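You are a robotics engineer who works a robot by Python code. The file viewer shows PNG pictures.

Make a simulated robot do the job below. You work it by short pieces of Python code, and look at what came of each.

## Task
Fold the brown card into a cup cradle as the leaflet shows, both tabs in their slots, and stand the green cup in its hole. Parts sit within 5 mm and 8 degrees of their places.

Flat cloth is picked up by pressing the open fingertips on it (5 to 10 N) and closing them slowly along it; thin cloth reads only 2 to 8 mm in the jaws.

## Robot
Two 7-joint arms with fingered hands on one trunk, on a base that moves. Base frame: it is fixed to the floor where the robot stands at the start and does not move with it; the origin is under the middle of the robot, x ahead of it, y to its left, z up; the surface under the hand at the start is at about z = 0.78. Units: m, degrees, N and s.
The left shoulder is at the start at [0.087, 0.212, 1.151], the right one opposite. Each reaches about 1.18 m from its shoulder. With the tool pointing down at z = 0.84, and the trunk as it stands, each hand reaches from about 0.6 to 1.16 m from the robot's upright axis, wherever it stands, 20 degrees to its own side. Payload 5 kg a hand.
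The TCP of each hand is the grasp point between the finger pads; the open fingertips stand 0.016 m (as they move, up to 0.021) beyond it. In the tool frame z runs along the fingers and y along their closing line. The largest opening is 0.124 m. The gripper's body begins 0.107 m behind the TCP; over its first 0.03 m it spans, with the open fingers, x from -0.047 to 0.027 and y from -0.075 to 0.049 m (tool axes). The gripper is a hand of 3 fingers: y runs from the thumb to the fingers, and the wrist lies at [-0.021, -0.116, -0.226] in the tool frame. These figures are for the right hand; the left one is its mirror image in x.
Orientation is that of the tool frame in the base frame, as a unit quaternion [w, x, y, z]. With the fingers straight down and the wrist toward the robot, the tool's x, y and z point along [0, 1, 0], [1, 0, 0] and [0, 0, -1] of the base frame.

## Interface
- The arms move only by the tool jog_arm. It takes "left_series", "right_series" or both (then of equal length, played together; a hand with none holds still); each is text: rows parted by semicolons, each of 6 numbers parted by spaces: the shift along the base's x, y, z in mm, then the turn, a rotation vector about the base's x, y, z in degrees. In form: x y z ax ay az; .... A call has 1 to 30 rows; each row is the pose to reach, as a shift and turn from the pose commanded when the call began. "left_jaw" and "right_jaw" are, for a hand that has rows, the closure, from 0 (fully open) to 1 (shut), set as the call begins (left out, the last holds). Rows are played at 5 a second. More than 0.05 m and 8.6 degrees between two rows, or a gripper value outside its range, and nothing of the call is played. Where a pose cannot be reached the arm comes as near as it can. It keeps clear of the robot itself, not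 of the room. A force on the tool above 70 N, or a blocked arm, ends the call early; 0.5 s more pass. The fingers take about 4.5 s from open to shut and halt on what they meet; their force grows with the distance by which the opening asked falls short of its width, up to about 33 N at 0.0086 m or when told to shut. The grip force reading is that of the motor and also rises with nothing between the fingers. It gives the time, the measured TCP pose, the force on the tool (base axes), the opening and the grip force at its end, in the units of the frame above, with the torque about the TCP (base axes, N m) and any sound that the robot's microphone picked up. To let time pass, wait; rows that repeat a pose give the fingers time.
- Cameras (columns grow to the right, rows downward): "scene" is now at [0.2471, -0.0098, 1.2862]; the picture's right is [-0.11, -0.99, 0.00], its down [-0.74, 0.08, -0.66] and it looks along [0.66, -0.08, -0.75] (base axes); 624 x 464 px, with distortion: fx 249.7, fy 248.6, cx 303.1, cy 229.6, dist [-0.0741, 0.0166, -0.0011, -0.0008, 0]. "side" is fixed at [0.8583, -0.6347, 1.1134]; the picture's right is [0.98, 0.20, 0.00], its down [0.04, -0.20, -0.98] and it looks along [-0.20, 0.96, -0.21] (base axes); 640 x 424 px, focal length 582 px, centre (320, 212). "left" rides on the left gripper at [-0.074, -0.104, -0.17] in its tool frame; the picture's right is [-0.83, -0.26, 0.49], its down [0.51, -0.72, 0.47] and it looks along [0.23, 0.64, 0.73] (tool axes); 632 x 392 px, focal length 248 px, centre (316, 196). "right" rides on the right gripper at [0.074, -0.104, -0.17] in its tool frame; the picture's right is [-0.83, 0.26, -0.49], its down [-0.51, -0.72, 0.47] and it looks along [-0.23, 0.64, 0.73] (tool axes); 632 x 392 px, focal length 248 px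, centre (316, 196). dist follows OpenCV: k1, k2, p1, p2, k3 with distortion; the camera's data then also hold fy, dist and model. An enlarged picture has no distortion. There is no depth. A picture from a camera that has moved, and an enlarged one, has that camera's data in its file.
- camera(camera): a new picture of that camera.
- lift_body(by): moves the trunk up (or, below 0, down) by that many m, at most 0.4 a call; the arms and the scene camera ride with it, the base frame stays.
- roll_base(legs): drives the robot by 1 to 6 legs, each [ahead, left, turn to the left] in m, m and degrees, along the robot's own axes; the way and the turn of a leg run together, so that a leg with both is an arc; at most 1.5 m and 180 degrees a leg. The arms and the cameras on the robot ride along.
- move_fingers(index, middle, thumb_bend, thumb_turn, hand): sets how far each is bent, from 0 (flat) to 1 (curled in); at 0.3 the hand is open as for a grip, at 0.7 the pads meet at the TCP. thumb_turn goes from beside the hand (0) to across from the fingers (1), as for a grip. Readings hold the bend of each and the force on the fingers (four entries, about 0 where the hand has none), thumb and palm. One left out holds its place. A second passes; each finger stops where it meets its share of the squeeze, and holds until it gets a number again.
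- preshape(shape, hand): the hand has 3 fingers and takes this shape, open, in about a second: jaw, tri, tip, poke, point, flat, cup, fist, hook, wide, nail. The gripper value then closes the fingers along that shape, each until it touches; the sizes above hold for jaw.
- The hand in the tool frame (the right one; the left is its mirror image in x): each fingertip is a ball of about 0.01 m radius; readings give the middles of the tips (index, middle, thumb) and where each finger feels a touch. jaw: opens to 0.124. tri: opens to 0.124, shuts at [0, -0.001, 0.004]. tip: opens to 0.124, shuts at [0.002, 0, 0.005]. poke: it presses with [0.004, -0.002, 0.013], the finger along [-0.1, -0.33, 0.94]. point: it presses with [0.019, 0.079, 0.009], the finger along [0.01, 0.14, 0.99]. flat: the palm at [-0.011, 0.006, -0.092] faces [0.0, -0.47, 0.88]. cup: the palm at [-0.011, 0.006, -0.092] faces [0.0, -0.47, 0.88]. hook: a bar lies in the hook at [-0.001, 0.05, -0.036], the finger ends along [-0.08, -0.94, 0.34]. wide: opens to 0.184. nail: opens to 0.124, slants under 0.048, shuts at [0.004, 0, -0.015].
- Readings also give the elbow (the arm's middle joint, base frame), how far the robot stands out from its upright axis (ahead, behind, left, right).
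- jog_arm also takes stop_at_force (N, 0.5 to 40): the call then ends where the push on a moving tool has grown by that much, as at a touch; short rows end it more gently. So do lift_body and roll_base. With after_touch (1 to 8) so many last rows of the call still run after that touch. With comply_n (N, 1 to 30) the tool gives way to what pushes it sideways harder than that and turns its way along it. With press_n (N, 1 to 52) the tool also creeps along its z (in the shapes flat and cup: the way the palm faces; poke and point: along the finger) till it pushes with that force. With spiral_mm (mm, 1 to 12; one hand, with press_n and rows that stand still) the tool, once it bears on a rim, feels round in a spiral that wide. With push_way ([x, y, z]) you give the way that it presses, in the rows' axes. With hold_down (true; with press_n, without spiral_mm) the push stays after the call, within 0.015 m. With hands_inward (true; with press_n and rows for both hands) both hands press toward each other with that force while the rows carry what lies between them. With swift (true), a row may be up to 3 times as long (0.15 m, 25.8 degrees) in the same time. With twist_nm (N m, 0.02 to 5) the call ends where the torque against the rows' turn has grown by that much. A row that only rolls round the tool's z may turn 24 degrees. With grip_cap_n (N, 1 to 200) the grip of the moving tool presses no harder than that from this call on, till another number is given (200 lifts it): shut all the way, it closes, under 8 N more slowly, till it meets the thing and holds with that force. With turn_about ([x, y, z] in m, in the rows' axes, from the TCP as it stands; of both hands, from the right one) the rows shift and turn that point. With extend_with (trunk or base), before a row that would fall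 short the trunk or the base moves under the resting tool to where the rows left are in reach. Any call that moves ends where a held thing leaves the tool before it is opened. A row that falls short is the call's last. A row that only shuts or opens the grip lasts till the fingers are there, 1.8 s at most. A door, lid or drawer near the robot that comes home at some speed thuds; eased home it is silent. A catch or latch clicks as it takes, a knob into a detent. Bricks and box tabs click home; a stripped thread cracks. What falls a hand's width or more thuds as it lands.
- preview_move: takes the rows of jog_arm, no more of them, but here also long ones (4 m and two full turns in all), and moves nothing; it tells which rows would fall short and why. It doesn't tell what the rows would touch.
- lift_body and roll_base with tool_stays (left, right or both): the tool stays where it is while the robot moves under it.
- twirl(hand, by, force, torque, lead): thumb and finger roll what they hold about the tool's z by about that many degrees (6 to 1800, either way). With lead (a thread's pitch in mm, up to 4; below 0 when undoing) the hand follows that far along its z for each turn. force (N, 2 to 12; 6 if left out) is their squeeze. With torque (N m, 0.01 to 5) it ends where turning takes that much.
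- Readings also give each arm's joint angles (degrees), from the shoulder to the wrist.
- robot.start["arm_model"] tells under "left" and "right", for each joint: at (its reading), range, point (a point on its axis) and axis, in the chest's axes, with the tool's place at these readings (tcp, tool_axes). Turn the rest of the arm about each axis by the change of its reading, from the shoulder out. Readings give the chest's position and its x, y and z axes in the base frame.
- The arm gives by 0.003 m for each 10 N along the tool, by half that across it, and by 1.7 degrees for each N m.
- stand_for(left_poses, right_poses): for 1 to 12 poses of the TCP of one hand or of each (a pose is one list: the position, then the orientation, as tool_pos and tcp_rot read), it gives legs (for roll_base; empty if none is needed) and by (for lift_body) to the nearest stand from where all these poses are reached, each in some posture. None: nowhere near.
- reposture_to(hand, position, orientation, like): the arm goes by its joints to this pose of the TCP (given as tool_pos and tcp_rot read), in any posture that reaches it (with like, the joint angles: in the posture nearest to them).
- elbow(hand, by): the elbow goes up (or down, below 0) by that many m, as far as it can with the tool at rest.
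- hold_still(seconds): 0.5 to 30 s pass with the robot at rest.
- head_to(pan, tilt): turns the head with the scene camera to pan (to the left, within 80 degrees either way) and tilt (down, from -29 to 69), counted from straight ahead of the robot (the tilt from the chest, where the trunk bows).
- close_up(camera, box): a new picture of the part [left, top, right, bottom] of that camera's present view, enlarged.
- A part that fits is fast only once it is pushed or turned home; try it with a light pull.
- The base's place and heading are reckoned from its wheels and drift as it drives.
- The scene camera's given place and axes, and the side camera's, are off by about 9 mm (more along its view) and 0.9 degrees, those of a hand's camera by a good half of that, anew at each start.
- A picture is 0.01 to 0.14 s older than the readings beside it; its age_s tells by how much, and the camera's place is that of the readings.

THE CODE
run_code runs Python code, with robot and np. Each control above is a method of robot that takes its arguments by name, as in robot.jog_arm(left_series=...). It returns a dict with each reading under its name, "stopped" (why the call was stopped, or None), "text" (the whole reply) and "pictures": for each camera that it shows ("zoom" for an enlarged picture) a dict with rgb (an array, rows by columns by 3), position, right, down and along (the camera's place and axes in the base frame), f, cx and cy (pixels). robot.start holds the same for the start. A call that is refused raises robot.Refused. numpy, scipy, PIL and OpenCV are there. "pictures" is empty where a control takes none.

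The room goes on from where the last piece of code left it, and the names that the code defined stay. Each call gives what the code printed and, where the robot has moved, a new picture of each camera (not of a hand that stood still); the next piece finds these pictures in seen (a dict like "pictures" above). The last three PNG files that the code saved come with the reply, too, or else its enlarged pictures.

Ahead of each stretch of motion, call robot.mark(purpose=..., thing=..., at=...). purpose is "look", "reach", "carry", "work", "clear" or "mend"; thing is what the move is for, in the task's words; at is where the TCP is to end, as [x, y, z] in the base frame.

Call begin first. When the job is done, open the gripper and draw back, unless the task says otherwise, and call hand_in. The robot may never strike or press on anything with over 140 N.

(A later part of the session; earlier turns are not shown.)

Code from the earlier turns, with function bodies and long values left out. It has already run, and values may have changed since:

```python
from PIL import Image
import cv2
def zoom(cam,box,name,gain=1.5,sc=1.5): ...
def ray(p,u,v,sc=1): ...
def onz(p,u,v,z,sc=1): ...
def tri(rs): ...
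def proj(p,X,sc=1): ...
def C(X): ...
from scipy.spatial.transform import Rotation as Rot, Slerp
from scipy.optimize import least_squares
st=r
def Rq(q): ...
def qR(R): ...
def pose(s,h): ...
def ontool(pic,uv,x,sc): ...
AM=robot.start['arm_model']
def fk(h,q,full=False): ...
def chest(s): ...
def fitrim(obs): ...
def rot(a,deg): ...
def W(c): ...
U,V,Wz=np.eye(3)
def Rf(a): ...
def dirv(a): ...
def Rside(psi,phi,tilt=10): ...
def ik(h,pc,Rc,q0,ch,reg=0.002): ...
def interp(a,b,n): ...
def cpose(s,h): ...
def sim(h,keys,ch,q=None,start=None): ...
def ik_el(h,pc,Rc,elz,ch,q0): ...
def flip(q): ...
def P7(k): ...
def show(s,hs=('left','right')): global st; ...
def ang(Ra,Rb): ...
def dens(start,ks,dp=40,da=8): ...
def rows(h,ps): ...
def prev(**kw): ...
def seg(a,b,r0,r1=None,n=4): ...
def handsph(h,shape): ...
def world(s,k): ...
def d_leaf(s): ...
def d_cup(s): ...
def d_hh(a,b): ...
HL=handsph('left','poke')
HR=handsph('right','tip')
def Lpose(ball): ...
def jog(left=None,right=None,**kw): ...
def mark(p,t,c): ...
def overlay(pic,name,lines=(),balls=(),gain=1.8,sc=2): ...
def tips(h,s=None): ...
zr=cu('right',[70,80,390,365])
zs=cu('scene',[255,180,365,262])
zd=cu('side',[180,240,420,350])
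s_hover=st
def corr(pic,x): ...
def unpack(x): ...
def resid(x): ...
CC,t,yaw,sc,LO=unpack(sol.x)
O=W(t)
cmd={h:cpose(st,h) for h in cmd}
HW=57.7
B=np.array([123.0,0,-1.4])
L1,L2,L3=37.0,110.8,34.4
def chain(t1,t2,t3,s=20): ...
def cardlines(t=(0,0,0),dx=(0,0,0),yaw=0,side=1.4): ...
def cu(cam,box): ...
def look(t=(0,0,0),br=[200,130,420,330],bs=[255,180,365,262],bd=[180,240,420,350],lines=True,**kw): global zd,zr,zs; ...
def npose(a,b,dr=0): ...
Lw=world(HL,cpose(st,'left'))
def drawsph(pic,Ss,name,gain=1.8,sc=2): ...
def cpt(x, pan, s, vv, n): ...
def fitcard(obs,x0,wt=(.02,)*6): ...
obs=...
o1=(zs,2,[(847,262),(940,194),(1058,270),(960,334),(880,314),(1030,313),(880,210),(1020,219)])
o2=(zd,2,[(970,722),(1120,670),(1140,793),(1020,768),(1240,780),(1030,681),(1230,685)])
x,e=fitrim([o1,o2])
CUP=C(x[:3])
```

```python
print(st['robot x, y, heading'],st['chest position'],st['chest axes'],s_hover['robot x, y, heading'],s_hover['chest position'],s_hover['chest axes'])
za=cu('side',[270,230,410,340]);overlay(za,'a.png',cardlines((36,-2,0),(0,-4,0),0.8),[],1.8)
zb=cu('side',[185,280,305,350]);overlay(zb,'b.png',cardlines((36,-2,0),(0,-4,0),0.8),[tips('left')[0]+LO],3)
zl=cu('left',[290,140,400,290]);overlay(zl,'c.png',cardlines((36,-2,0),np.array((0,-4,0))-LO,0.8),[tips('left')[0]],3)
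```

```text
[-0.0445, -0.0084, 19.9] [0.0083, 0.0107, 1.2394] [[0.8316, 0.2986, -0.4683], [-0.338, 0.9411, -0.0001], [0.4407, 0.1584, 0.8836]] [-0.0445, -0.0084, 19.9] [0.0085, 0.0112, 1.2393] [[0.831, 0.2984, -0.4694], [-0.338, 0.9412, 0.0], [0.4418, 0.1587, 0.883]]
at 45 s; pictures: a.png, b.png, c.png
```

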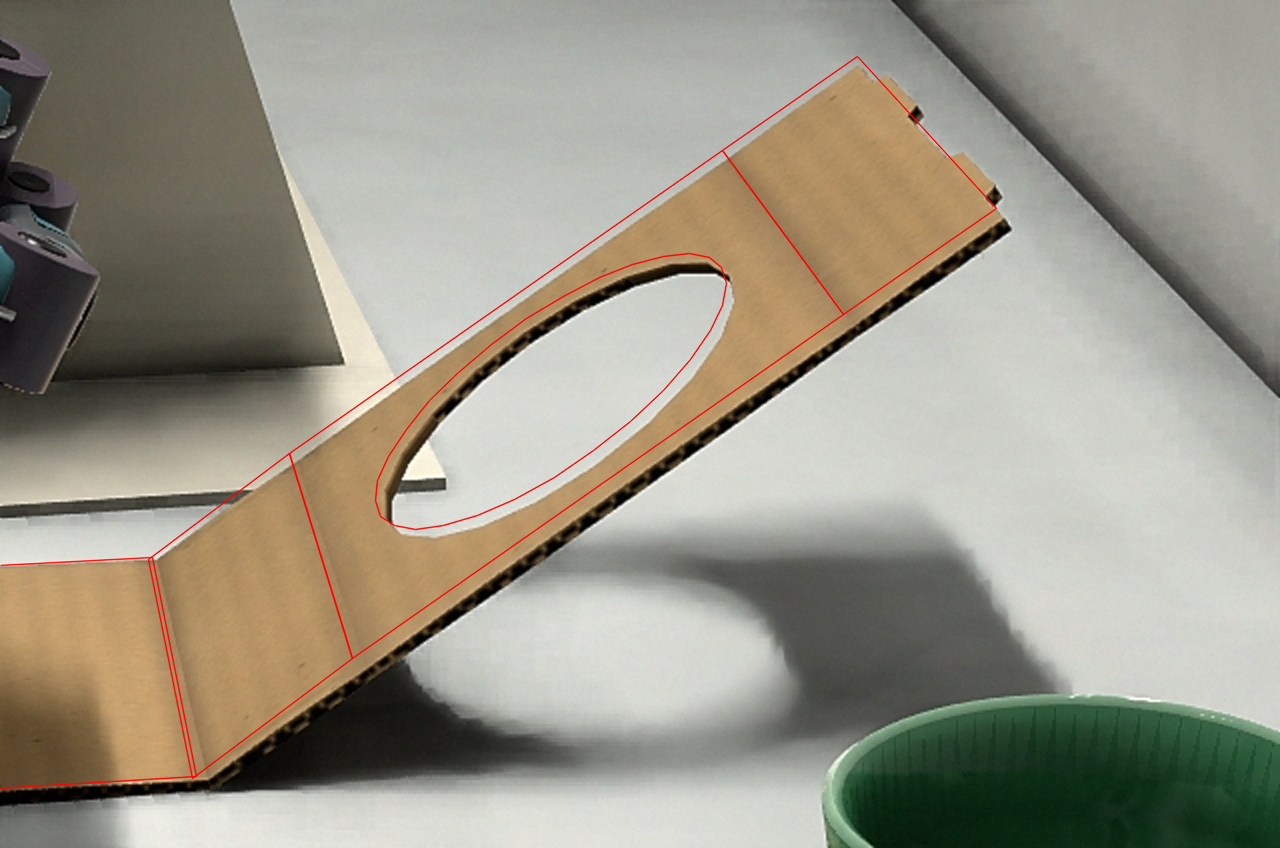

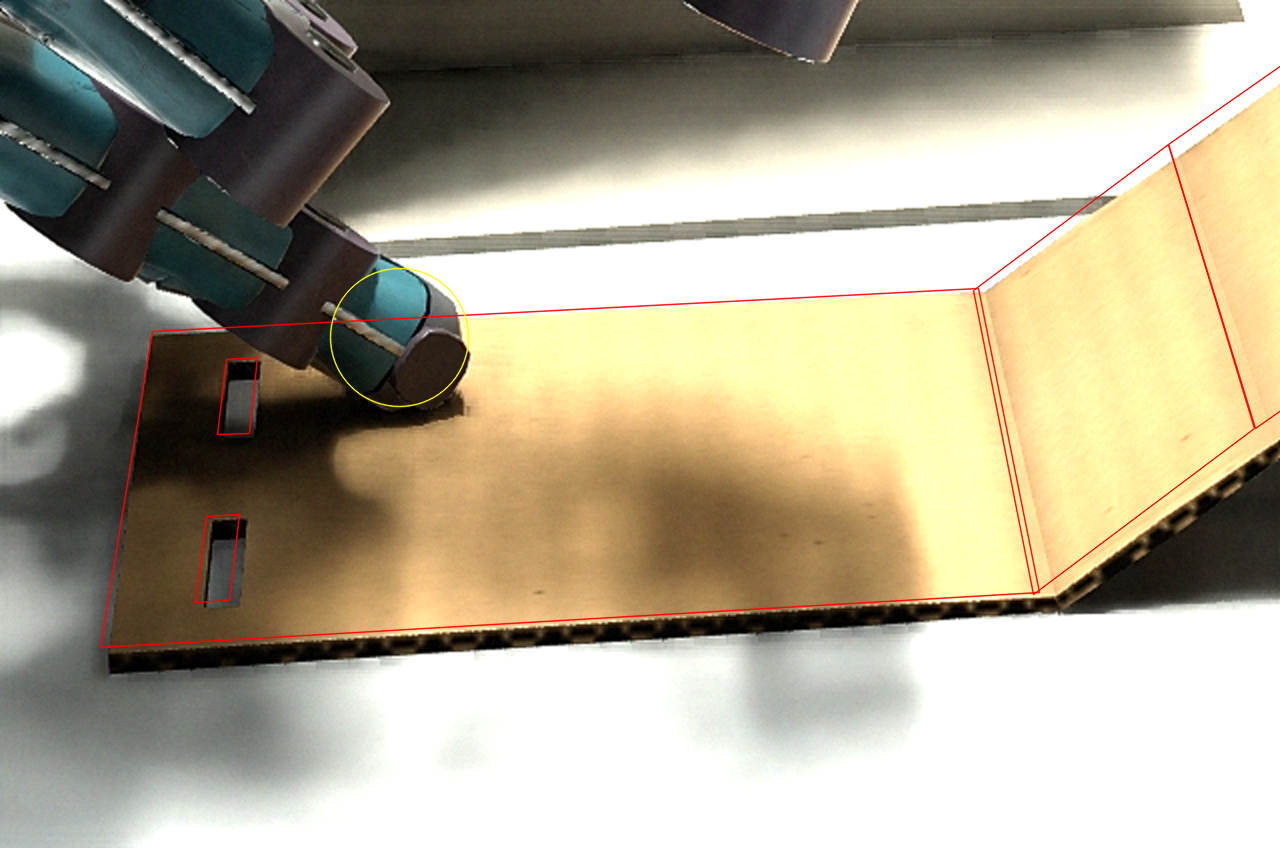

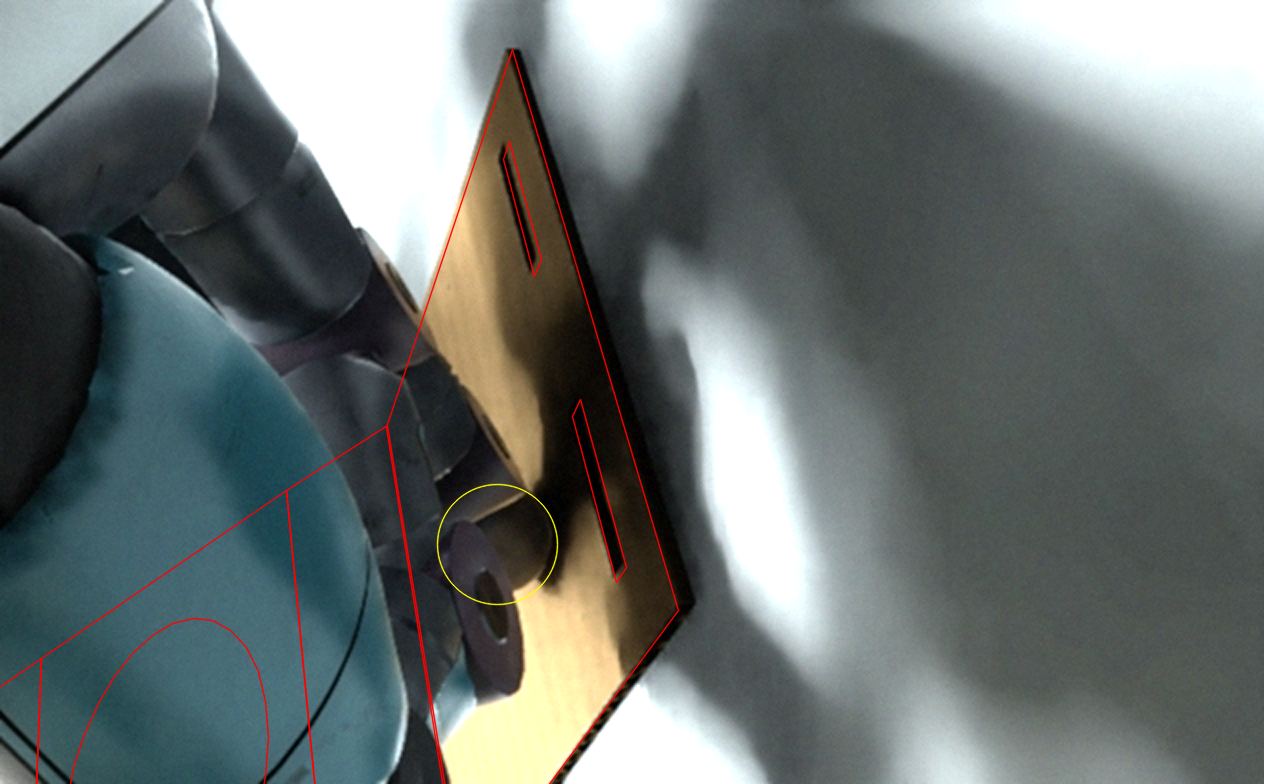

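```python
xc=np.array([0.7,-5,1.0,33.5,0,0])
def thumb(j):
    y=-(11+61.5*(1-j));return np.array([0,y,-112+np.sqrt(119.5**2-(y+33)**2)])
def indx(j):
    y=10+61.4*(1-j);return np.array([0.3+3.5*j,y,-96+np.sqrt(104.5**2-(y-42)**2)])
def HRj(j):
    s=[]
    for x in (12,-15): s+=seg([x,38,-100],[x-5,-50,-150],18,26,6)
    s+=seg([-21,-70,-165],[-21,-120,-231],38,58,3)+[[74,-108,-178,26]]+seg([60,-104,-175],[0,-85,-175],12)
    s+=seg([-13,42,-96],[-15,45,-36],12)+seg([-15,45,-36],[-14,10,-32],12,11)
    s+=seg([14,42,-96],indx(j),13,9.5,9)
    t=thumb(j);c=np.array([0,-33,-112.]);m=c+(t-c)*0.43+[0,-4*j,0];ip=c+(t-c)*.79+[0,-3*j,0]
    s+=seg(c,m,19,15)+seg(m,ip,14,12.5)+seg(ip,t,11,10.5)
    return np.array(s)
def d_cup(s):
    rr=np.maximum(0,np.hypot(s[:,0]-CUP[0],s[:,1]-CUP[1])-42);return (np.hypot(rr,np.maximum(0,s[:,2]-56))-s[:,3]).min()
def d_card(s,x,pans=(1,2,3),each=False):
    P=(s[:,:3]-[x[0],x[1],0])@cv2.Rodrigues(np.radians([0,0,x[2]]))[0];t=x[3:6];Cc,D,E=chain(*t);out=[]
    for i in pans:
        o=[np.array([0,0,-1.4]),B,Cc,D][i];a=[0,t[0],t[0]+t[1],sum(t)][i];L=[123,L1,L2,L3][i]
        e=(P-o)@dirv(a);n=(P-o)@dirv(a+90)
        out.append(np.sqrt(np.maximum(0,np.maximum(-e,e-L))**2+np.maximum(0,abs(n)-1.5)**2+np.maximum(0,abs(P[:,1])-HW)**2)-s[:,3])
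    return np.array(out) if each else np.min(out)
ch=chest(st)
SH=C(ch[0]+ch[1]@np.array(AM['right']['point'][1]))
def arm6(k,elz):
    # bend of joint 6 and the forearm's bulb for an elbow height (approx.)
    wr=k[0]+k[1]@np.array([-21,-116,-226.]);d=wr-SH;L=np.linalg.norm(d);d/=L;a,b=480,443
    x=(a*a-b*b+L*L)/(2*L);r_=np.sqrt(max(1,a*a-x*x));e1=np.cross(d,Wz);e1/=np.linalg.norm(e1);e2=np.cross(e1,d)
    sn=np.clip((elz-(SH+d*x)[2])/(r_*e2[2]),-1,1);el=SH+d*x+r_*(np.sqrt(1-sn*sn)*e1+sn*e2);f=(wr-el)/np.linalg.norm(wr-el)
    return np.degrees(np.arccos(f@(k[1]@[0,.602,.799]))),wr-120*f
RA=Rside(135,22);Rnow=cpose(st,'right')[1]
rng=np.random.default_rng(0);Rs=Rot.random(30000,random_state=1).as_matrix()
for r_ in (125,165):
  for j in (0,0.5):
    X=B+r_*dirv(33.5)-16*dirv(123.5)-46*V;best=[];Hs=HRj(j);t=thumb(j);sh=t-[0,-33,-112];sh/=np.linalg.norm(sh)
    for R_ in Rs:
        d=R_@sh
        if d[1]<.45 or abs(d@dirv(123.5))>.42: continue
        k=(X-R_@t,R_);S_=world(Hs,k)
        cl=[(S_[:,2]-S_[:,3]).min(),392-(S_[:,0]+S_[:,3]).max(),d_cup(S_)]
        if min(cl)<15: continue
        dc=d_card(S_[:-4],xc);q6=arm6(k,300)[0]
        if dc<2 or q6>105: continue
        best.append((round(ang(Rnow,R_)+ang(R_,RA)),round(ang(Rnow,R_)),np.round(cl).tolist(),round(dc),round(q6),round(d@dirv(123.5),2),R_[:,1].round(2).tolist(),R_[:,2].round(2).tolist()))
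    print(r_,j,len(best));[print('  ',b) for b in sorted(best)[:5]]
```

```text
125 0 0
125 0.5 0
165 0 0
165 0.5 0
at 45 s; pictures: none, as the robot has not moved
```

```python
print(SH,arm6(cpose(st,'right'),141))
for r_ in (100,130,165):
  for j in (0,0.5,0.9):
    X=B+r_*dirv(33.5)-16*dirv(123.5)-46*V;best=[];Hs=HRj(j);t=thumb(j);sh=t-[0,-33,-112];sh/=np.linalg.norm(sh);cnt=np.zeros(4,int)
    D_=Rs@sh
    for R_ in Rs[(D_[:,1]>.3)&(abs(D_@dirv(123.5))<.65)]:
        d=R_@sh;cnt[0]+=1
        k=(X-R_@t,R_);S_=world(Hs,k)
        cl=[(S_[:,2]-S_[:,3]).min(),392-(S_[:,0]+S_[:,3]).max(),d_cup(S_)]
        if min(cl)<10: continue
        cnt[1]+=1
        dc=d_card(S_[:-5],xc);q6=arm6(k,300)[0]
        if dc<1: continue
        cnt[2]+=1
        if q6>108: continue
        cnt[3]+=1
        best.append((round(ang(Rnow,R_)+ang(R_,RA)),round(ang(Rnow,R_)),np.round(cl).tolist(),round(dc),round(q6),round(float(d@dirv(123.5)),2),R_[:,1].round(2).tolist(),R_[:,2].round(2).tolist()))
    print(r_,j,cnt);[print('  ',b) for b in sorted(best)[:4]]
```

```text
[-483.2659 -154.7594  448.0426] (np.float64(31.3196455633028), array([-154.4933, -257.8045,  191.3541]))
100 0 [7782  282   88   82]
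   (163, 96, [26.0, 59.0, 17.0], 6, 100, -0.65, [-1.0, -0.09, -0.02], [-0.06, 0.77, -0.64])
   (169, 109, [10.0, 39.0, 18.0], 7, 108, -0.53, [-0.94, -0.32, -0.13], [-0.18, 0.76, -0.62])
   (173, 108, [16.0, 41.0, 29.0], 6, 108, -0.6, [-0.95, -0.3, -0.08], [-0.17, 0.72, -0.68])
   (217, 85, [30.0, 84.0, 12.0], 1, 73, -0.64, [-0.06, 0.53, 0.84], [-0.05, 0.84, -0.54])
code33:32: RuntimeWarning: invalid value encountered in arccos
  return np.degrees(np.arccos(f@(k[1]@[0,.602,.799]))),wr-120*f
100 0.5 [7686  335  140  138]
   (131, 56, [15.0, 163.0, 32.0], 5, 60, -0.63, [-0.83, 0.55, 0.07], [0.48, 0.78, -0.39])
   (135, 63, [16.0, 134.0, 13.0], 7, 69, -0.59, [-0.88, 0.46, 0.11], [0.38, 0.83, -0.41])
   (155, 82, [29.0, 67.0, 22.0], 5, 90, -0.64, [-0.99, 0.16, 0.01], [0.12, 0.75, -0.65])
   (157, 61, [23.0, 123.0, 28.0], 7, 70, -0.64, [-0.63, 0.56, 0.53], [0.29, 0.81, -0.51])
100 0.9 [7699  557   89   89]
   (149, 97, [10.0, 85.0, 33.0], 2, 77, -0.52, [-0.82, -0.06, -0.57], [0.25, 0.85, -0.46])
   (149, 103, [14.0, 44.0, 16.0], 1, 92, -0.37, [-0.87, -0.17, -0.45], [0.05, 0.9, -0.44])
   (151, 105, [12.0, 41.0, 14.0], 3, 92, -0.37, [-0.85, -0.21, -0.49], [0.04, 0.9, -0.44])
   (152, 98, [11.0, 78.0, 34.0], 1, 80, -0.52, [-0.83, -0.1, -0.55], [0.22, 0.85, -0.48])
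130 0 [7782  219  105  101]
   (147, 91, [15.0, 75.0, 12.0], 7, 90, -0.57, [-0.98, -0.01, -0.21], [0.1, 0.85, -0.51])
   (150, 91, [12.0, 78.0, 23.0], 7, 89, -0.61, [-0.97, -0.02, -0.23], [0.11, 0.83, -0.55])
   (158, 97, [39.0, 32.0, 14.0], 8, 104, -0.56, [-0.99, -0.12, -0.05], [-0.07, 0.83, -0.55])
   (163, 93, [47.0, 18.0, 14.0], 6, 107, -0.62, [-0.99, -0.02, 0.16], [-0.11, 0.81, -0.58])
130 0.5 [7686  464  260  260]
   (145, 81, [34.0, 64.0, 18.0], 7, 87, -0.57, [-0.98, 0.15, -0.13], [0.19, 0.83, -0.52])
   (147, 91, [27.0, 46.0, 24.0], 1, 93, -0.51, [-0.98, -0.01, -0.21], [0.1, 0.85, -0.51])
   (149, 88, [40.0, 31.0, 14.0], 8, 98, -0.5, [-1.0, 0.04, -0.06], [0.06, 0.85, -0.52])
   (150, 79, [47.0, 43.0, 15.0], 7, 92, -0.58, [-0.98, 0.19, 0.06], [0.12, 0.81, -0.57])
130 0.9 [7699  669  186  186]
   (143, 97, [23.0, 65.0, 12.0], 6, 73, -0.4, [-0.74, 0.02, -0.67], [0.28, 0.92, -0.27])
   (144, 98, [20.0, 65.0, 11.0], 6, 72, -0.39, [-0.72, 0.02, -0.7], [0.28, 0.92, -0.26])
   (149, 97, [27.0, 60.0, 31.0], 2, 80, -0.52, [-0.82, -0.06, -0.57], [0.25, 0.85, -0.46])
   (149, 103, [30.0, 19.0, 17.0], 2, 96, -0.37, [-0.87, -0.17, -0.45], [0.05, 0.9, -0.44])
165 0 [7782  156   98   98]
   (132, 70, [25.0, 112.0, 10.0], 2, 65, -0.63, [-0.89, 0.36, -0.28], [0.45, 0.8, -0.4])
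   (138, 83, [13.0, 96.0, 20.0], 1, 76, -0.56, [-0.92, 0.15, -0.36], [0.3, 0.86, -0.42])
   (140, 93, [21.0, 47.0, 13.0], 9, 93, -0.43, [-0.95, -0.03, -0.31], [0.09, 0.92, -0.37])
   (143, 85, [17.0, 87.0, 36.0], 6, 80, -0.61, [-0.94, 0.1, -0.33], [0.27, 0.82, -0.5])
Traceback (most recent call last):
  File "code34", line 18, in <module>
    best.append((round(ang(Rnow,R_)+ang(R_,RA)),round(ang(Rnow,R_)),np.round(cl).tolist(),round(dc),round(q6),round(float(d@dirv(123.5)),2),R_[:,1].round(2).tolist(),R_[:,2].round(2).tolist()))
                                                                                                    ~~~~~^^^^
ValueError: cannot convert float NaN to integer
at 45 s; pictures: none, as the robot has not moved
```

```python
from scipy.optimize import minimize
def Ryz(y,z):
    z=np.array(z,float);z/=np.linalg.norm(z);y=np.array(y,float);y-=z*(y@z);y/=np.linalg.norm(y);return np.stack([np.cross(y,z),y,z],1)
J0=0.5;Hs=HRj(J0);t0=thumb(J0);sh=t0-[0,-33,-112];sh/=np.linalg.norm(sh)
X0=cpt(xc,3,8,-44,-21)
R0=Ryz([-0.98,0.1,-0.15],[0.17,0.86,-0.48])
def ev(x):
    R_=cv2.Rodrigues(np.radians(x))[0]@R0;k=(X0-R_@t0,R_);S_=world(Hs,k)
    return R_,d_cup(S_),392-(S_[:,0]+S_[:,3]).max(),d_card(S_,xc),arm6(k,280)[0],(R_@sh)@dirv(123.5)
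def cost(x):
    R_,c,wl,dc,q6,sl=ev(x);return -sl*30+max(0,22-c)**2+max(0,35-wl)**2*.3+max(0,6-dc)**2*3+max(0,q6-98)**2
o=minimize(cost,np.zeros(3),method='Nelder-Mead',options=dict(initial_simplex=np.r_[np.zeros((1,3)),5*np.eye(3)]));print(X0,ev(o.x))
RE=ev(o.x)[0];kE=(X0-RE@t0,RE);kP=(kE[0]+[-6,-42,8],RE)
Lw=world(HL,cpose(st,'left'))
def chk(ps,js,xs):
    for k,j,x in zip(ps,js,xs):
        S_=world(HRj(j),k);q6,bl=arm6(k,260);S2=np.r_[S_,[[*bl,85]]]
        print(k[0].round(),'j%.2f'%j,np.round(x[3:]),'card %.0f'%d_card(S_[:-4],x,(0,1,2,3)),'thumb %.0f'%d_card(S_[-4:],x),'cup %.0f'%d_cup(S2),'tab %.0f'%((S2[:,2]-S2[:,3]).min()+3),'wall %.0f'%(392-(S2[:,0]+S2[:,3]).max()),'left %.0f'%d_hh(Lw,S2),'L-card %.0f'%d_card(Lw,x),'q6 %.0f'%q6)
k1=(np.array([140,-100,102.]),interp(cmd['right'],kP,3)[0][1])
pin=dens(cmd['right'],[k1,kP,kE],dp=25)
chk(pin,[min(J0,0.07*(i+1)) for i in range(len(pin))],[xc]*len(pin))
prev(right=pin)
```

```text
[265.9377 -44.377   67.0802] (array([[ 0.1098, -0.9833,  0.1455],
       [-0.4479,  0.0817,  0.8904],
       [-0.8873, -0.1629, -0.4314]]), np.float64(19.60041165869938), np.float64(28.079572371330187), np.float64(-0.7463085504281732), np.float64(95.66754453762678), np.float64(-0.46864928893837315))
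[121. -63.  94.] j0.07 [34.  0.  0.] card 68 thumb 92 cup 100 tab 83 wall 250 left 22 L-card 78 q6 16
[127. -75.  96.] j0.14 [34.  0.  0.] card 70 thumb 93 cup 87 tab 85 wall 235 left 40 L-card 78 q6 16
[134. -88.  99.] j0.21 [34.  0.  0.] card 71 thumb 94 cup 76 tab 86 wall 222 left 60 L-card 78 q6 22
[ 140. -100.  102.] j0.28 [34.  0.  0.] card 72 thumb 95 cup 68 tab 88 wall 211 left 76 L-card 78 q6 32
[150. -99.  98.] j0.35 [34.  0.  0.] card 64 thumb 82 cup 63 tab 83 wall 198 left 83 L-card 78 q6 40
[159. -97.  94.] j0.42 [34.  0.  0.] card 56 thumb 69 cup 61 tab 79 wall 186 left 93 L-card 78 q6 49
[169. -96.  91.] j0.49 [34.  0.  0.] card 48 thumb 57 cup 61 tab 75 wall 176 left 103 L-card 78 q6 58
[179. -95.  87.] j0.50 [34.  0.  0.] card 41 thumb 47 cup 55 tab 70 wall 164 left 112 L-card 78 q6 66
[189. -93.  83.] j0.50 [34.  0.  0.] card 34 thumb 39 cup 50 tab 66 wall 140 left 121 L-card 78 q6 75
[198. -92.  79.] j0.50 [34.  0.  0.] card 28 thumb 31 cup 45 tab 61 wall 104 left 130 L-card 78 q6 84
[208. -91.  75.] j0.50 [34.  0.  0.] card 22 thumb 24 cup 40 tab 57 wall 69 left 138 L-card 78 q6 92
[218. -89.  71.] j0.50 [34.  0.  0.] card 18 thumb 19 cup 38 tab 53 wall 34 left 147 L-card 78 q6 101
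[221. -68.  67.] j0.50 [34.  0.  0.] card 4 thumb 6 cup 30 tab 49 wall 31 left 143 L-card 78 q6 99
[224. -47.  63.] j0.50 [34.  0.  0.] card -1 thumb 1 cup 20 tab 45 wall 28 left 137 L-card 78 q6 98
every row is in reach
right fingertips at the last pose, as now bent (base frame): [[0.721, 0.132, 0.844], [0.74, 0.103, 0.883], [0.744, 0.137, 0.851]]
at 45 s; pictures: scene, side
```

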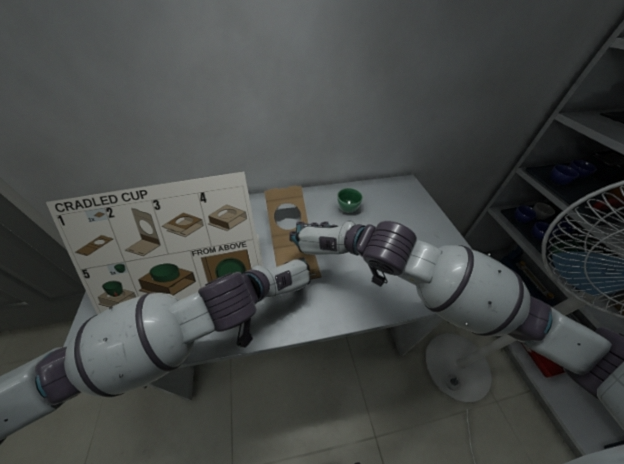

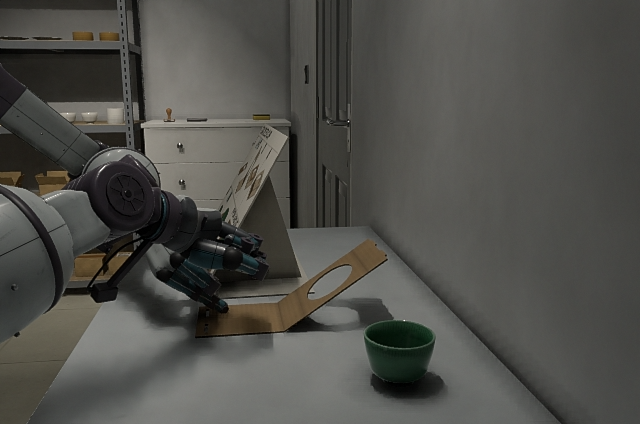

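```python
J0=0.36;Hs=HRj(J0);t0=thumb(J0);sh=t0-[0,-33,-112];sh/=np.linalg.norm(sh)
X0=cpt(xc,3,6,-47,-20)
o=minimize(cost,np.zeros(3),method='Nelder-Mead',options=dict(initial_simplex=np.r_[np.zeros((1,3)),5*np.eye(3)]));print(X0,ev(o.x))
RE=ev(o.x)[0];kE=(X0-RE@t0,RE);kP=(kE[0]+[-5,-36,7],RE)
k1=(np.array([140,-98,100.]),interp(cmd['right'],kP,3)[0][1])
pin=dens(cmd['right'],[k1,kP],dp=25)
chk(pin[-3:]+[kE],[J0]*4,[xc]*4)
assert min(d_cup(world(Hs,k)) for k in pin)>15 and ev(o.x)[2]>25
mark('mend','brown card',kE[0])
robot.preshape(shape='tip',hand='right')
s=jog(right=pin,right_jaw=J0,grip_cap_n=20)
look((33.5,0,0),dx=(0.7,-5,0),yaw=1,br=[100,30,450,330],bs=[255,165,405,275],bd=[240,190,480,400])
```

```text
[263.7707 -47.4152  66.8102] (array([[ 0.2088, -0.9727,  0.101 ],
       [-0.4254,  0.0027,  0.905 ],
       [-0.8806, -0.2319, -0.4132]]), np.float64(20.65868118863935), np.float64(30.833486944260358), np.float64(1.0795875992116564), np.float64(97.21265052999973), np.float64(-0.44597212436079714))
[192. -91.  74.] j0.36 [34.  0.  0.] card 29 thumb 30 cup 41 tab 53 wall 104 left 115 L-card 78 q6 85
[201. -90.  69.] j0.36 [34.  0.  0.] card 23 thumb 22 cup 36 tab 47 wall 69 left 123 L-card 78 q6 94
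[209. -89.  65.] j0.36 [34.  0.  0.] card 20 thumb 16 cup 30 tab 42 wall 36 left 133 L-card 78 q6 102
[214. -53.  58.] j0.36 [34.  0.  0.] card 1 thumb 1 cup 21 tab 35 wall 31 left 127 L-card 78 q6 99
t 49.5 stopped: None
  > right joints allow a turn about the tool's z of: [240.0, -160.0]
left tcp [35.1 25.5 17.2] F [-0.9  1.  10.5] T [-0.1  -0.07  0.01] open 0.0 grip 0.0 poke [0.69, 0.93, 1.0, 1.0] ff [10.4, 0.1, 0.0, 0.0, 0.0, 0.0]
   q [65.0, 41.8, -70.8, 127.5, 12.4, -48.2, -12.9] elbow [-252.  564.  151.]
   tips tool [[-4.0, 2.5, 5.5], [12.9, -5.3, -57.3], [-7.3, -5.2, -49.2]] card [[36.4, 22.6, 10.7], [2.8, 32.3, 66.1], [-5.4, 30.2, 46.1]]
    left_still pressing with 10
    left_touch [[-0.0074, 0.0101, 0.0153], None, None]
right tcp [210.1 -88.3  62.5] F [-0.2  0.5  1.3] T [ 0.    0.   -0.04] open 0.0788 grip 0.1 tip [0.44, 0.93, 0.44, 0.99] ff [0.0, 0.1, 0.0, 0.0, 0.0, 0.0]
   q [86.0, 36.0, -60.0, 61.7, -56.2, 101.0, -6.2] elbow [-128. -405.  247.]
   tips tool [[-0.6, 49.2, 4.6], [-12.6, -4.3, -56.6], [-0.7, -50.7, 4.0]] card [[162.6, -83.8, 49.9], [206.1, -134.3, 97.9], [259.7, -84.6, 73.1]]
    right joints allow a turn about the tool's z of [240.0, -160.0]
at 49 s; pictures: scene, right, side, a.png, b.png, c.png
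```

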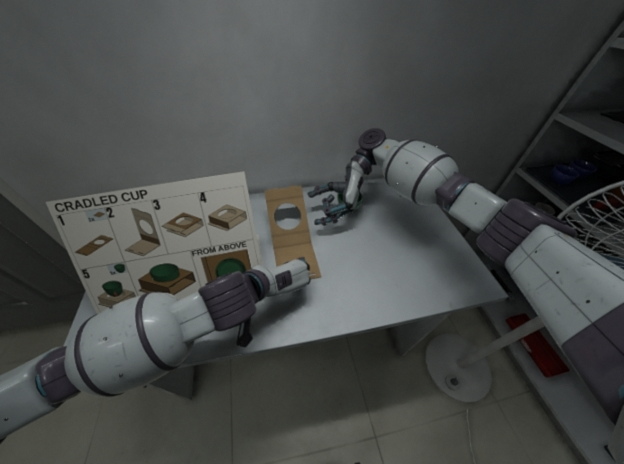

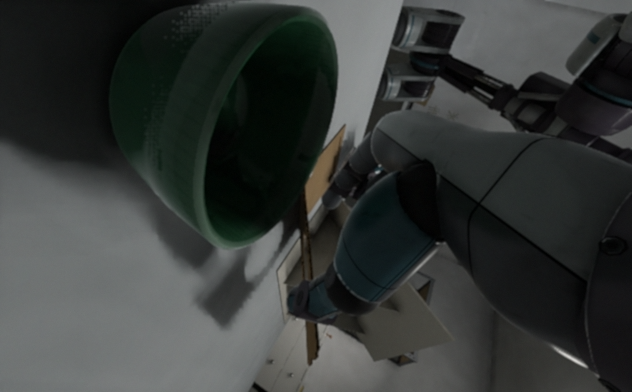

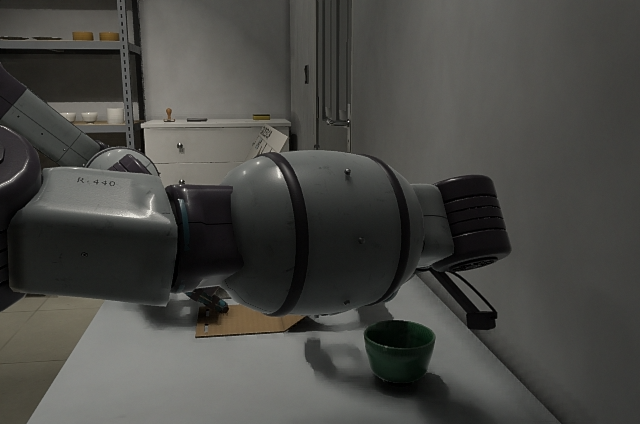

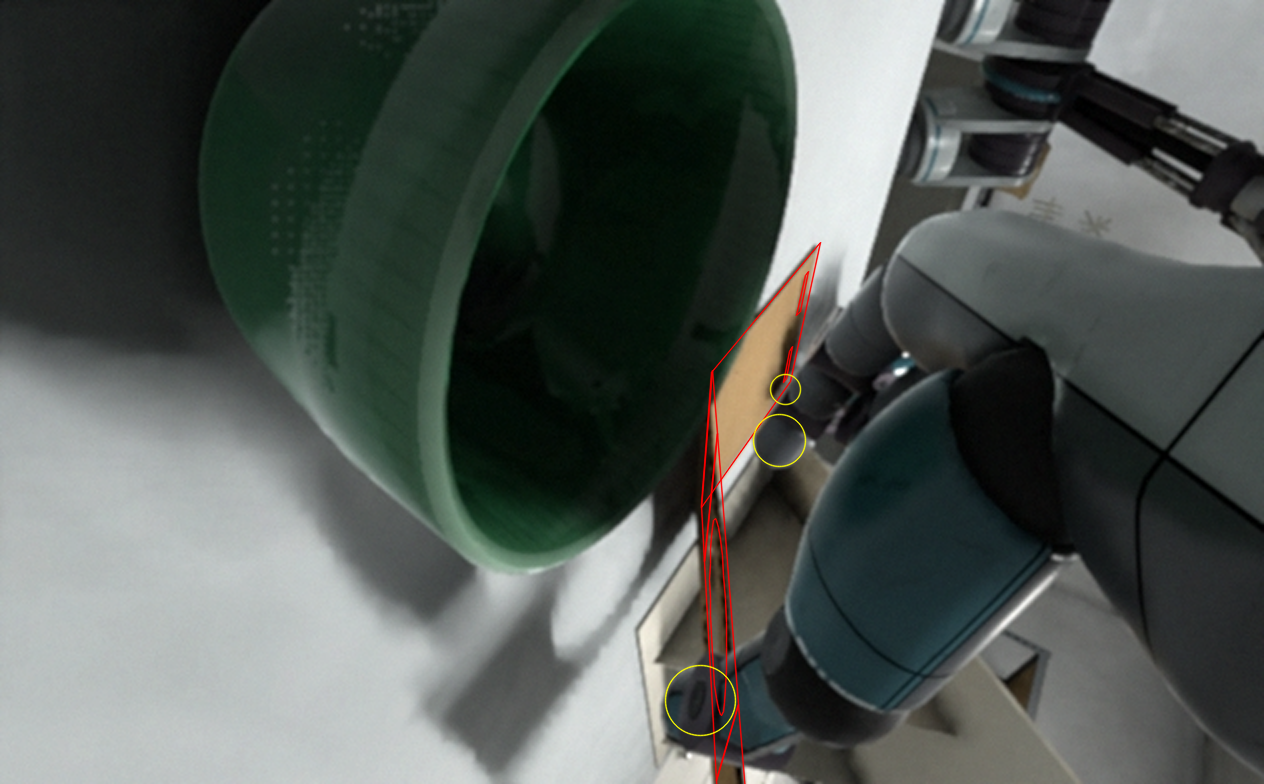

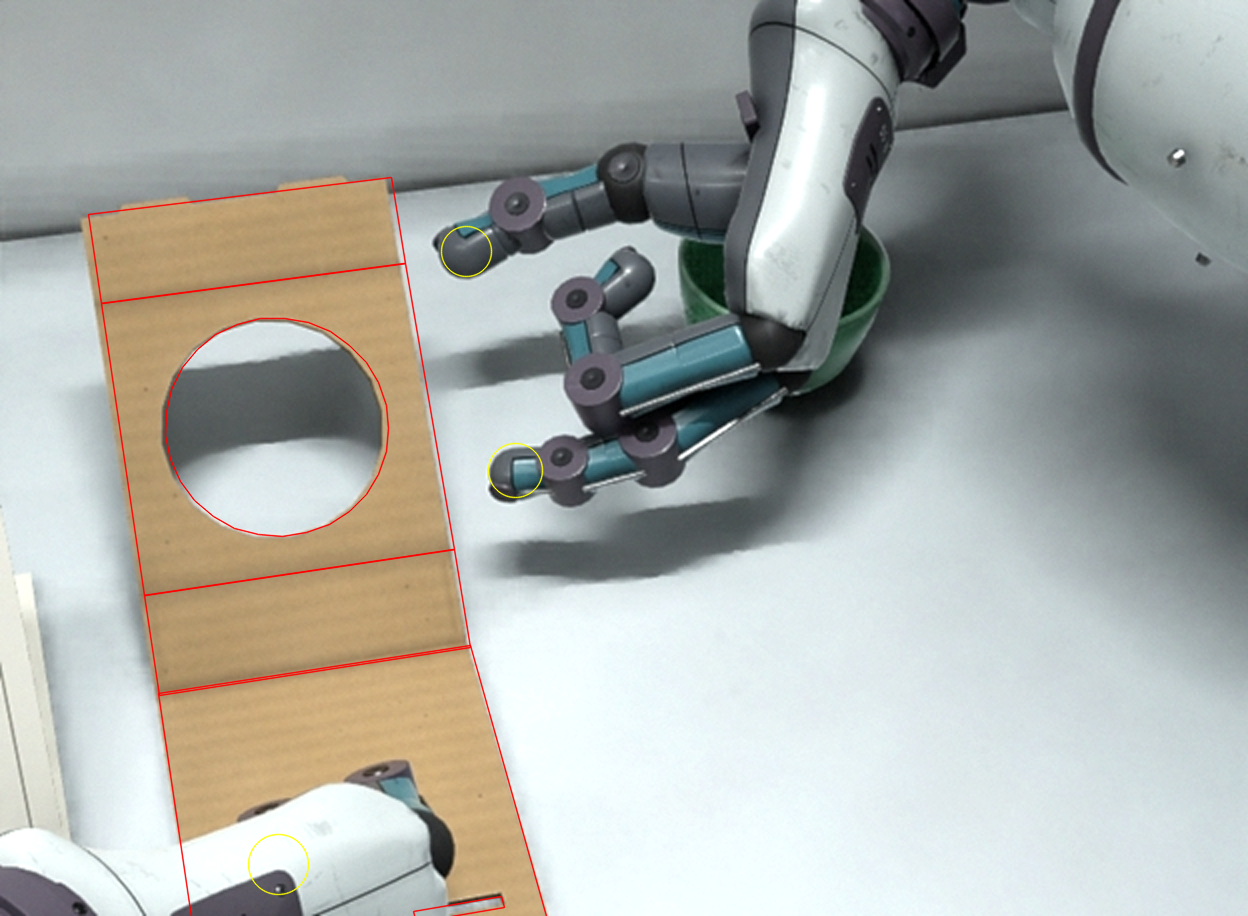

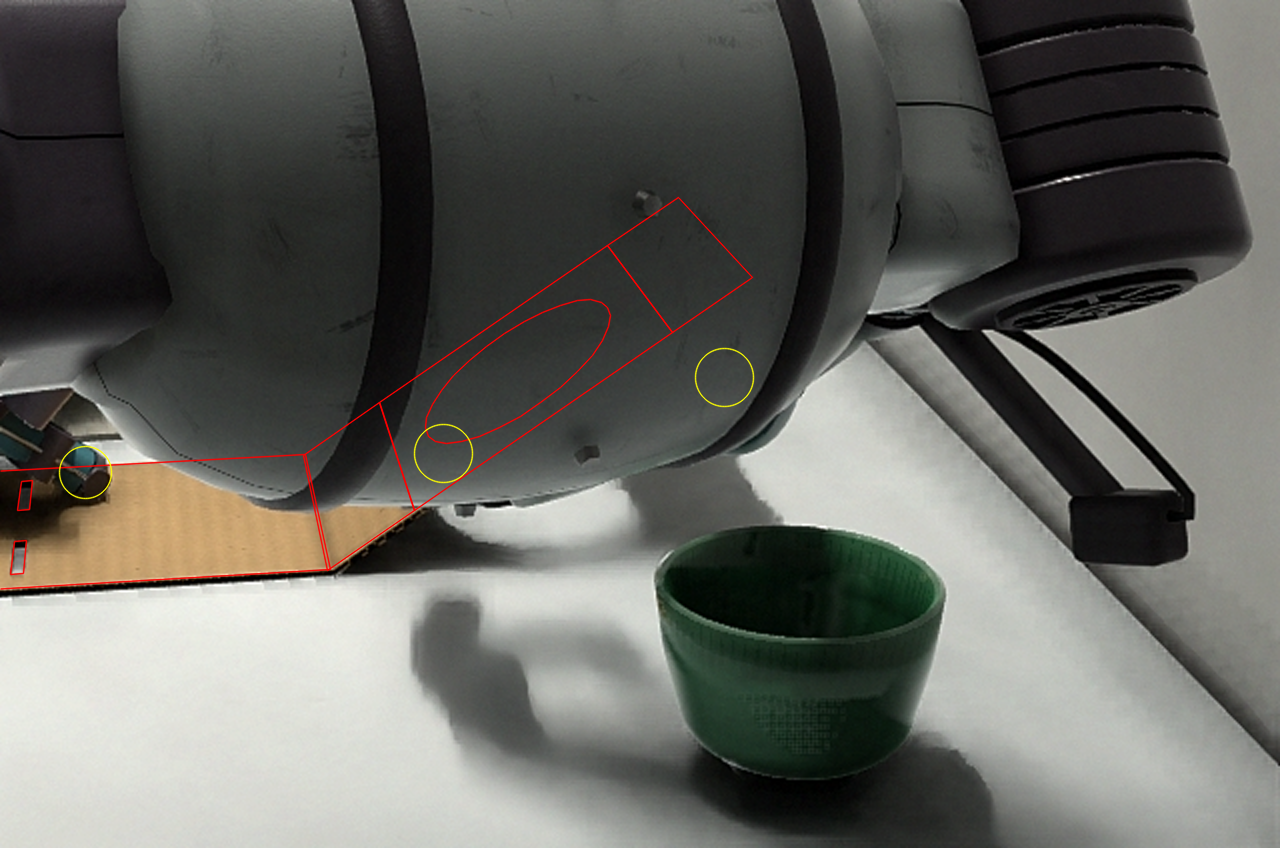

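```python
xc=np.array([0.7,-5,1.3,33.5,0,0])
def thumb(j): return np.array([-0.5,-(11+61.8*(1-j)),2+2*min(1,j/0.36)])
def indx(j): return np.array([-0.3+4*j*j,10+61.4*(1-j),4.6])
def X6(t): return np.r_[xc[:3],t]
t0=thumb(J0);kE=(X0-RE@t0,RE)
Rm=Rside(105,-8,0);sl=Slerp([0,1],Rot.from_matrix([RE,Rm]))
ps=interp(cmd['right'],kE,3);xs=[xc]*3
for f,t in ((.1,(35,5,1)),(.25,(39,10,1)),(.45,(44,15,2)),(.65,(51,16,2)),(.85,(58,16,2)),(1,(65,16,2))):
    R_=sl(f).as_matrix();x=X6(t);ps.append((cpt(x,3,6+10*f,-46,-20+8*f)-R_@t0,R_));xs.append(x)
chk(ps,[J0]*len(ps),xs)
assert min(d_cup(world(HRj(J0),k)) for k in ps)>12
mark('work','brown card',ps[-1][0])
s=jog(right=ps)
look((65,16,2),dx=(0.7,-5,0),yaw=1.3,side=-1.4,br=[30,100,450,380],bs=[245,150,395,270],bd=[200,160,440,360])
```

```text
[211. -76.  62.] j0.36 [34.  0.  0.] card 14 thumb 9 cup 28 tab 42 wall 34 left 130 L-card 78 q6 101
[213. -64.  59.] j0.36 [34.  0.  0.] card 6 thumb 5 cup 25 tab 39 wall 32 left 127 L-card 78 q6 100
[214. -51.  56.] j0.36 [34.  0.  0.] card 2 thumb 2 cup 19 tab 36 wall 31 left 126 L-card 78 q6 99
[208. -49.  70.] j0.36 [35.  5.  1.] card 1 thumb 1 cup 23 tab 50 wall 36 left 119 L-card 78 q6 99
[196. -49.  89.] j0.36 [39. 10.  1.] card 1 thumb 0 cup 30 tab 69 wall 46 left 109 L-card 78 q6 99
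[179. -50. 109.] j0.36 [44. 15.  2.] card 1 thumb -0 cup 37 tab 89 wall 61 left 97 L-card 78 q6 99
[160. -50. 124.] j0.36 [51. 16.  2.] card 1 thumb -1 cup 41 tab 100 wall 76 left 87 L-card 78 q6 98
[142. -51. 135.] j0.36 [58. 16.  2.] card 1 thumb -1 cup 41 tab 100 wall 92 left 80 L-card 78 q6 98
[123. -51. 143.] j0.36 [65. 16.  2.] card 1 thumb -2 cup 42 tab 101 wall 109 left 73 L-card 78 q6 97
t 51.8 stopped: None
  > right joints allow a turn about the tool's z of: [230.0, -150.0]
left tcp [35.4 25.1 17.2] F [-0.4 -1.4  9.9] T [-0.12 -0.01 -0.02] open 0.0 grip 0.0 poke [0.69, 0.93, 1.0, 1.0] ff [9.7, 0.1, 0.1, 0.0, 0.1, 0.0]
   q [65.0, 41.8, -70.7, 127.4, 12.4, -48.1, -12.9] elbow [-252.  564.  151.]
   tips tool [[-4.0, 2.5, 5.5], [12.9, -5.3, -57.3], [-7.7, -4.2, -50.2]] card [[36.7, 22.2, 10.7], [3.1, 31.9, 66.1], [-6.1, 28.8, 46.5]]
    left_still pressing with 10
    left_touch [[-0.0066, 0.0089, 0.0152], None, None]
right tcp [123.4 -52.7 141.6] F [ 1.3 -0.6  0.5] T [ 0.04  0.03 -0.03] open 0.0788 grip 0.0 tip [0.44, 0.93, 0.44, 0.99] ff [0.1, 0.0, 0.1, 0.1, 0.3, 0.1]
   q [77.5, 42.6, -52.2, 80.8, -44.8, 96.7, -6.9] elbow [-183. -459.  221.]
   tips tool [[-0.6, 49.2, 4.6], [-12.6, -4.3, -56.6], [-0.7, -50.7, 4.0]] card [[76.0, -47.9, 128.6], [121.9, -106.8, 162.7], [172.3, -48.8, 155.0]]
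    right_touch [None, None, [-0.0036, -0.042, 0.0026]]
    right joints allow a turn about the tool's z of [230.0, -150.0]
at 52 s; pictures: scene, right, side, a.png, b.png, c.png
```

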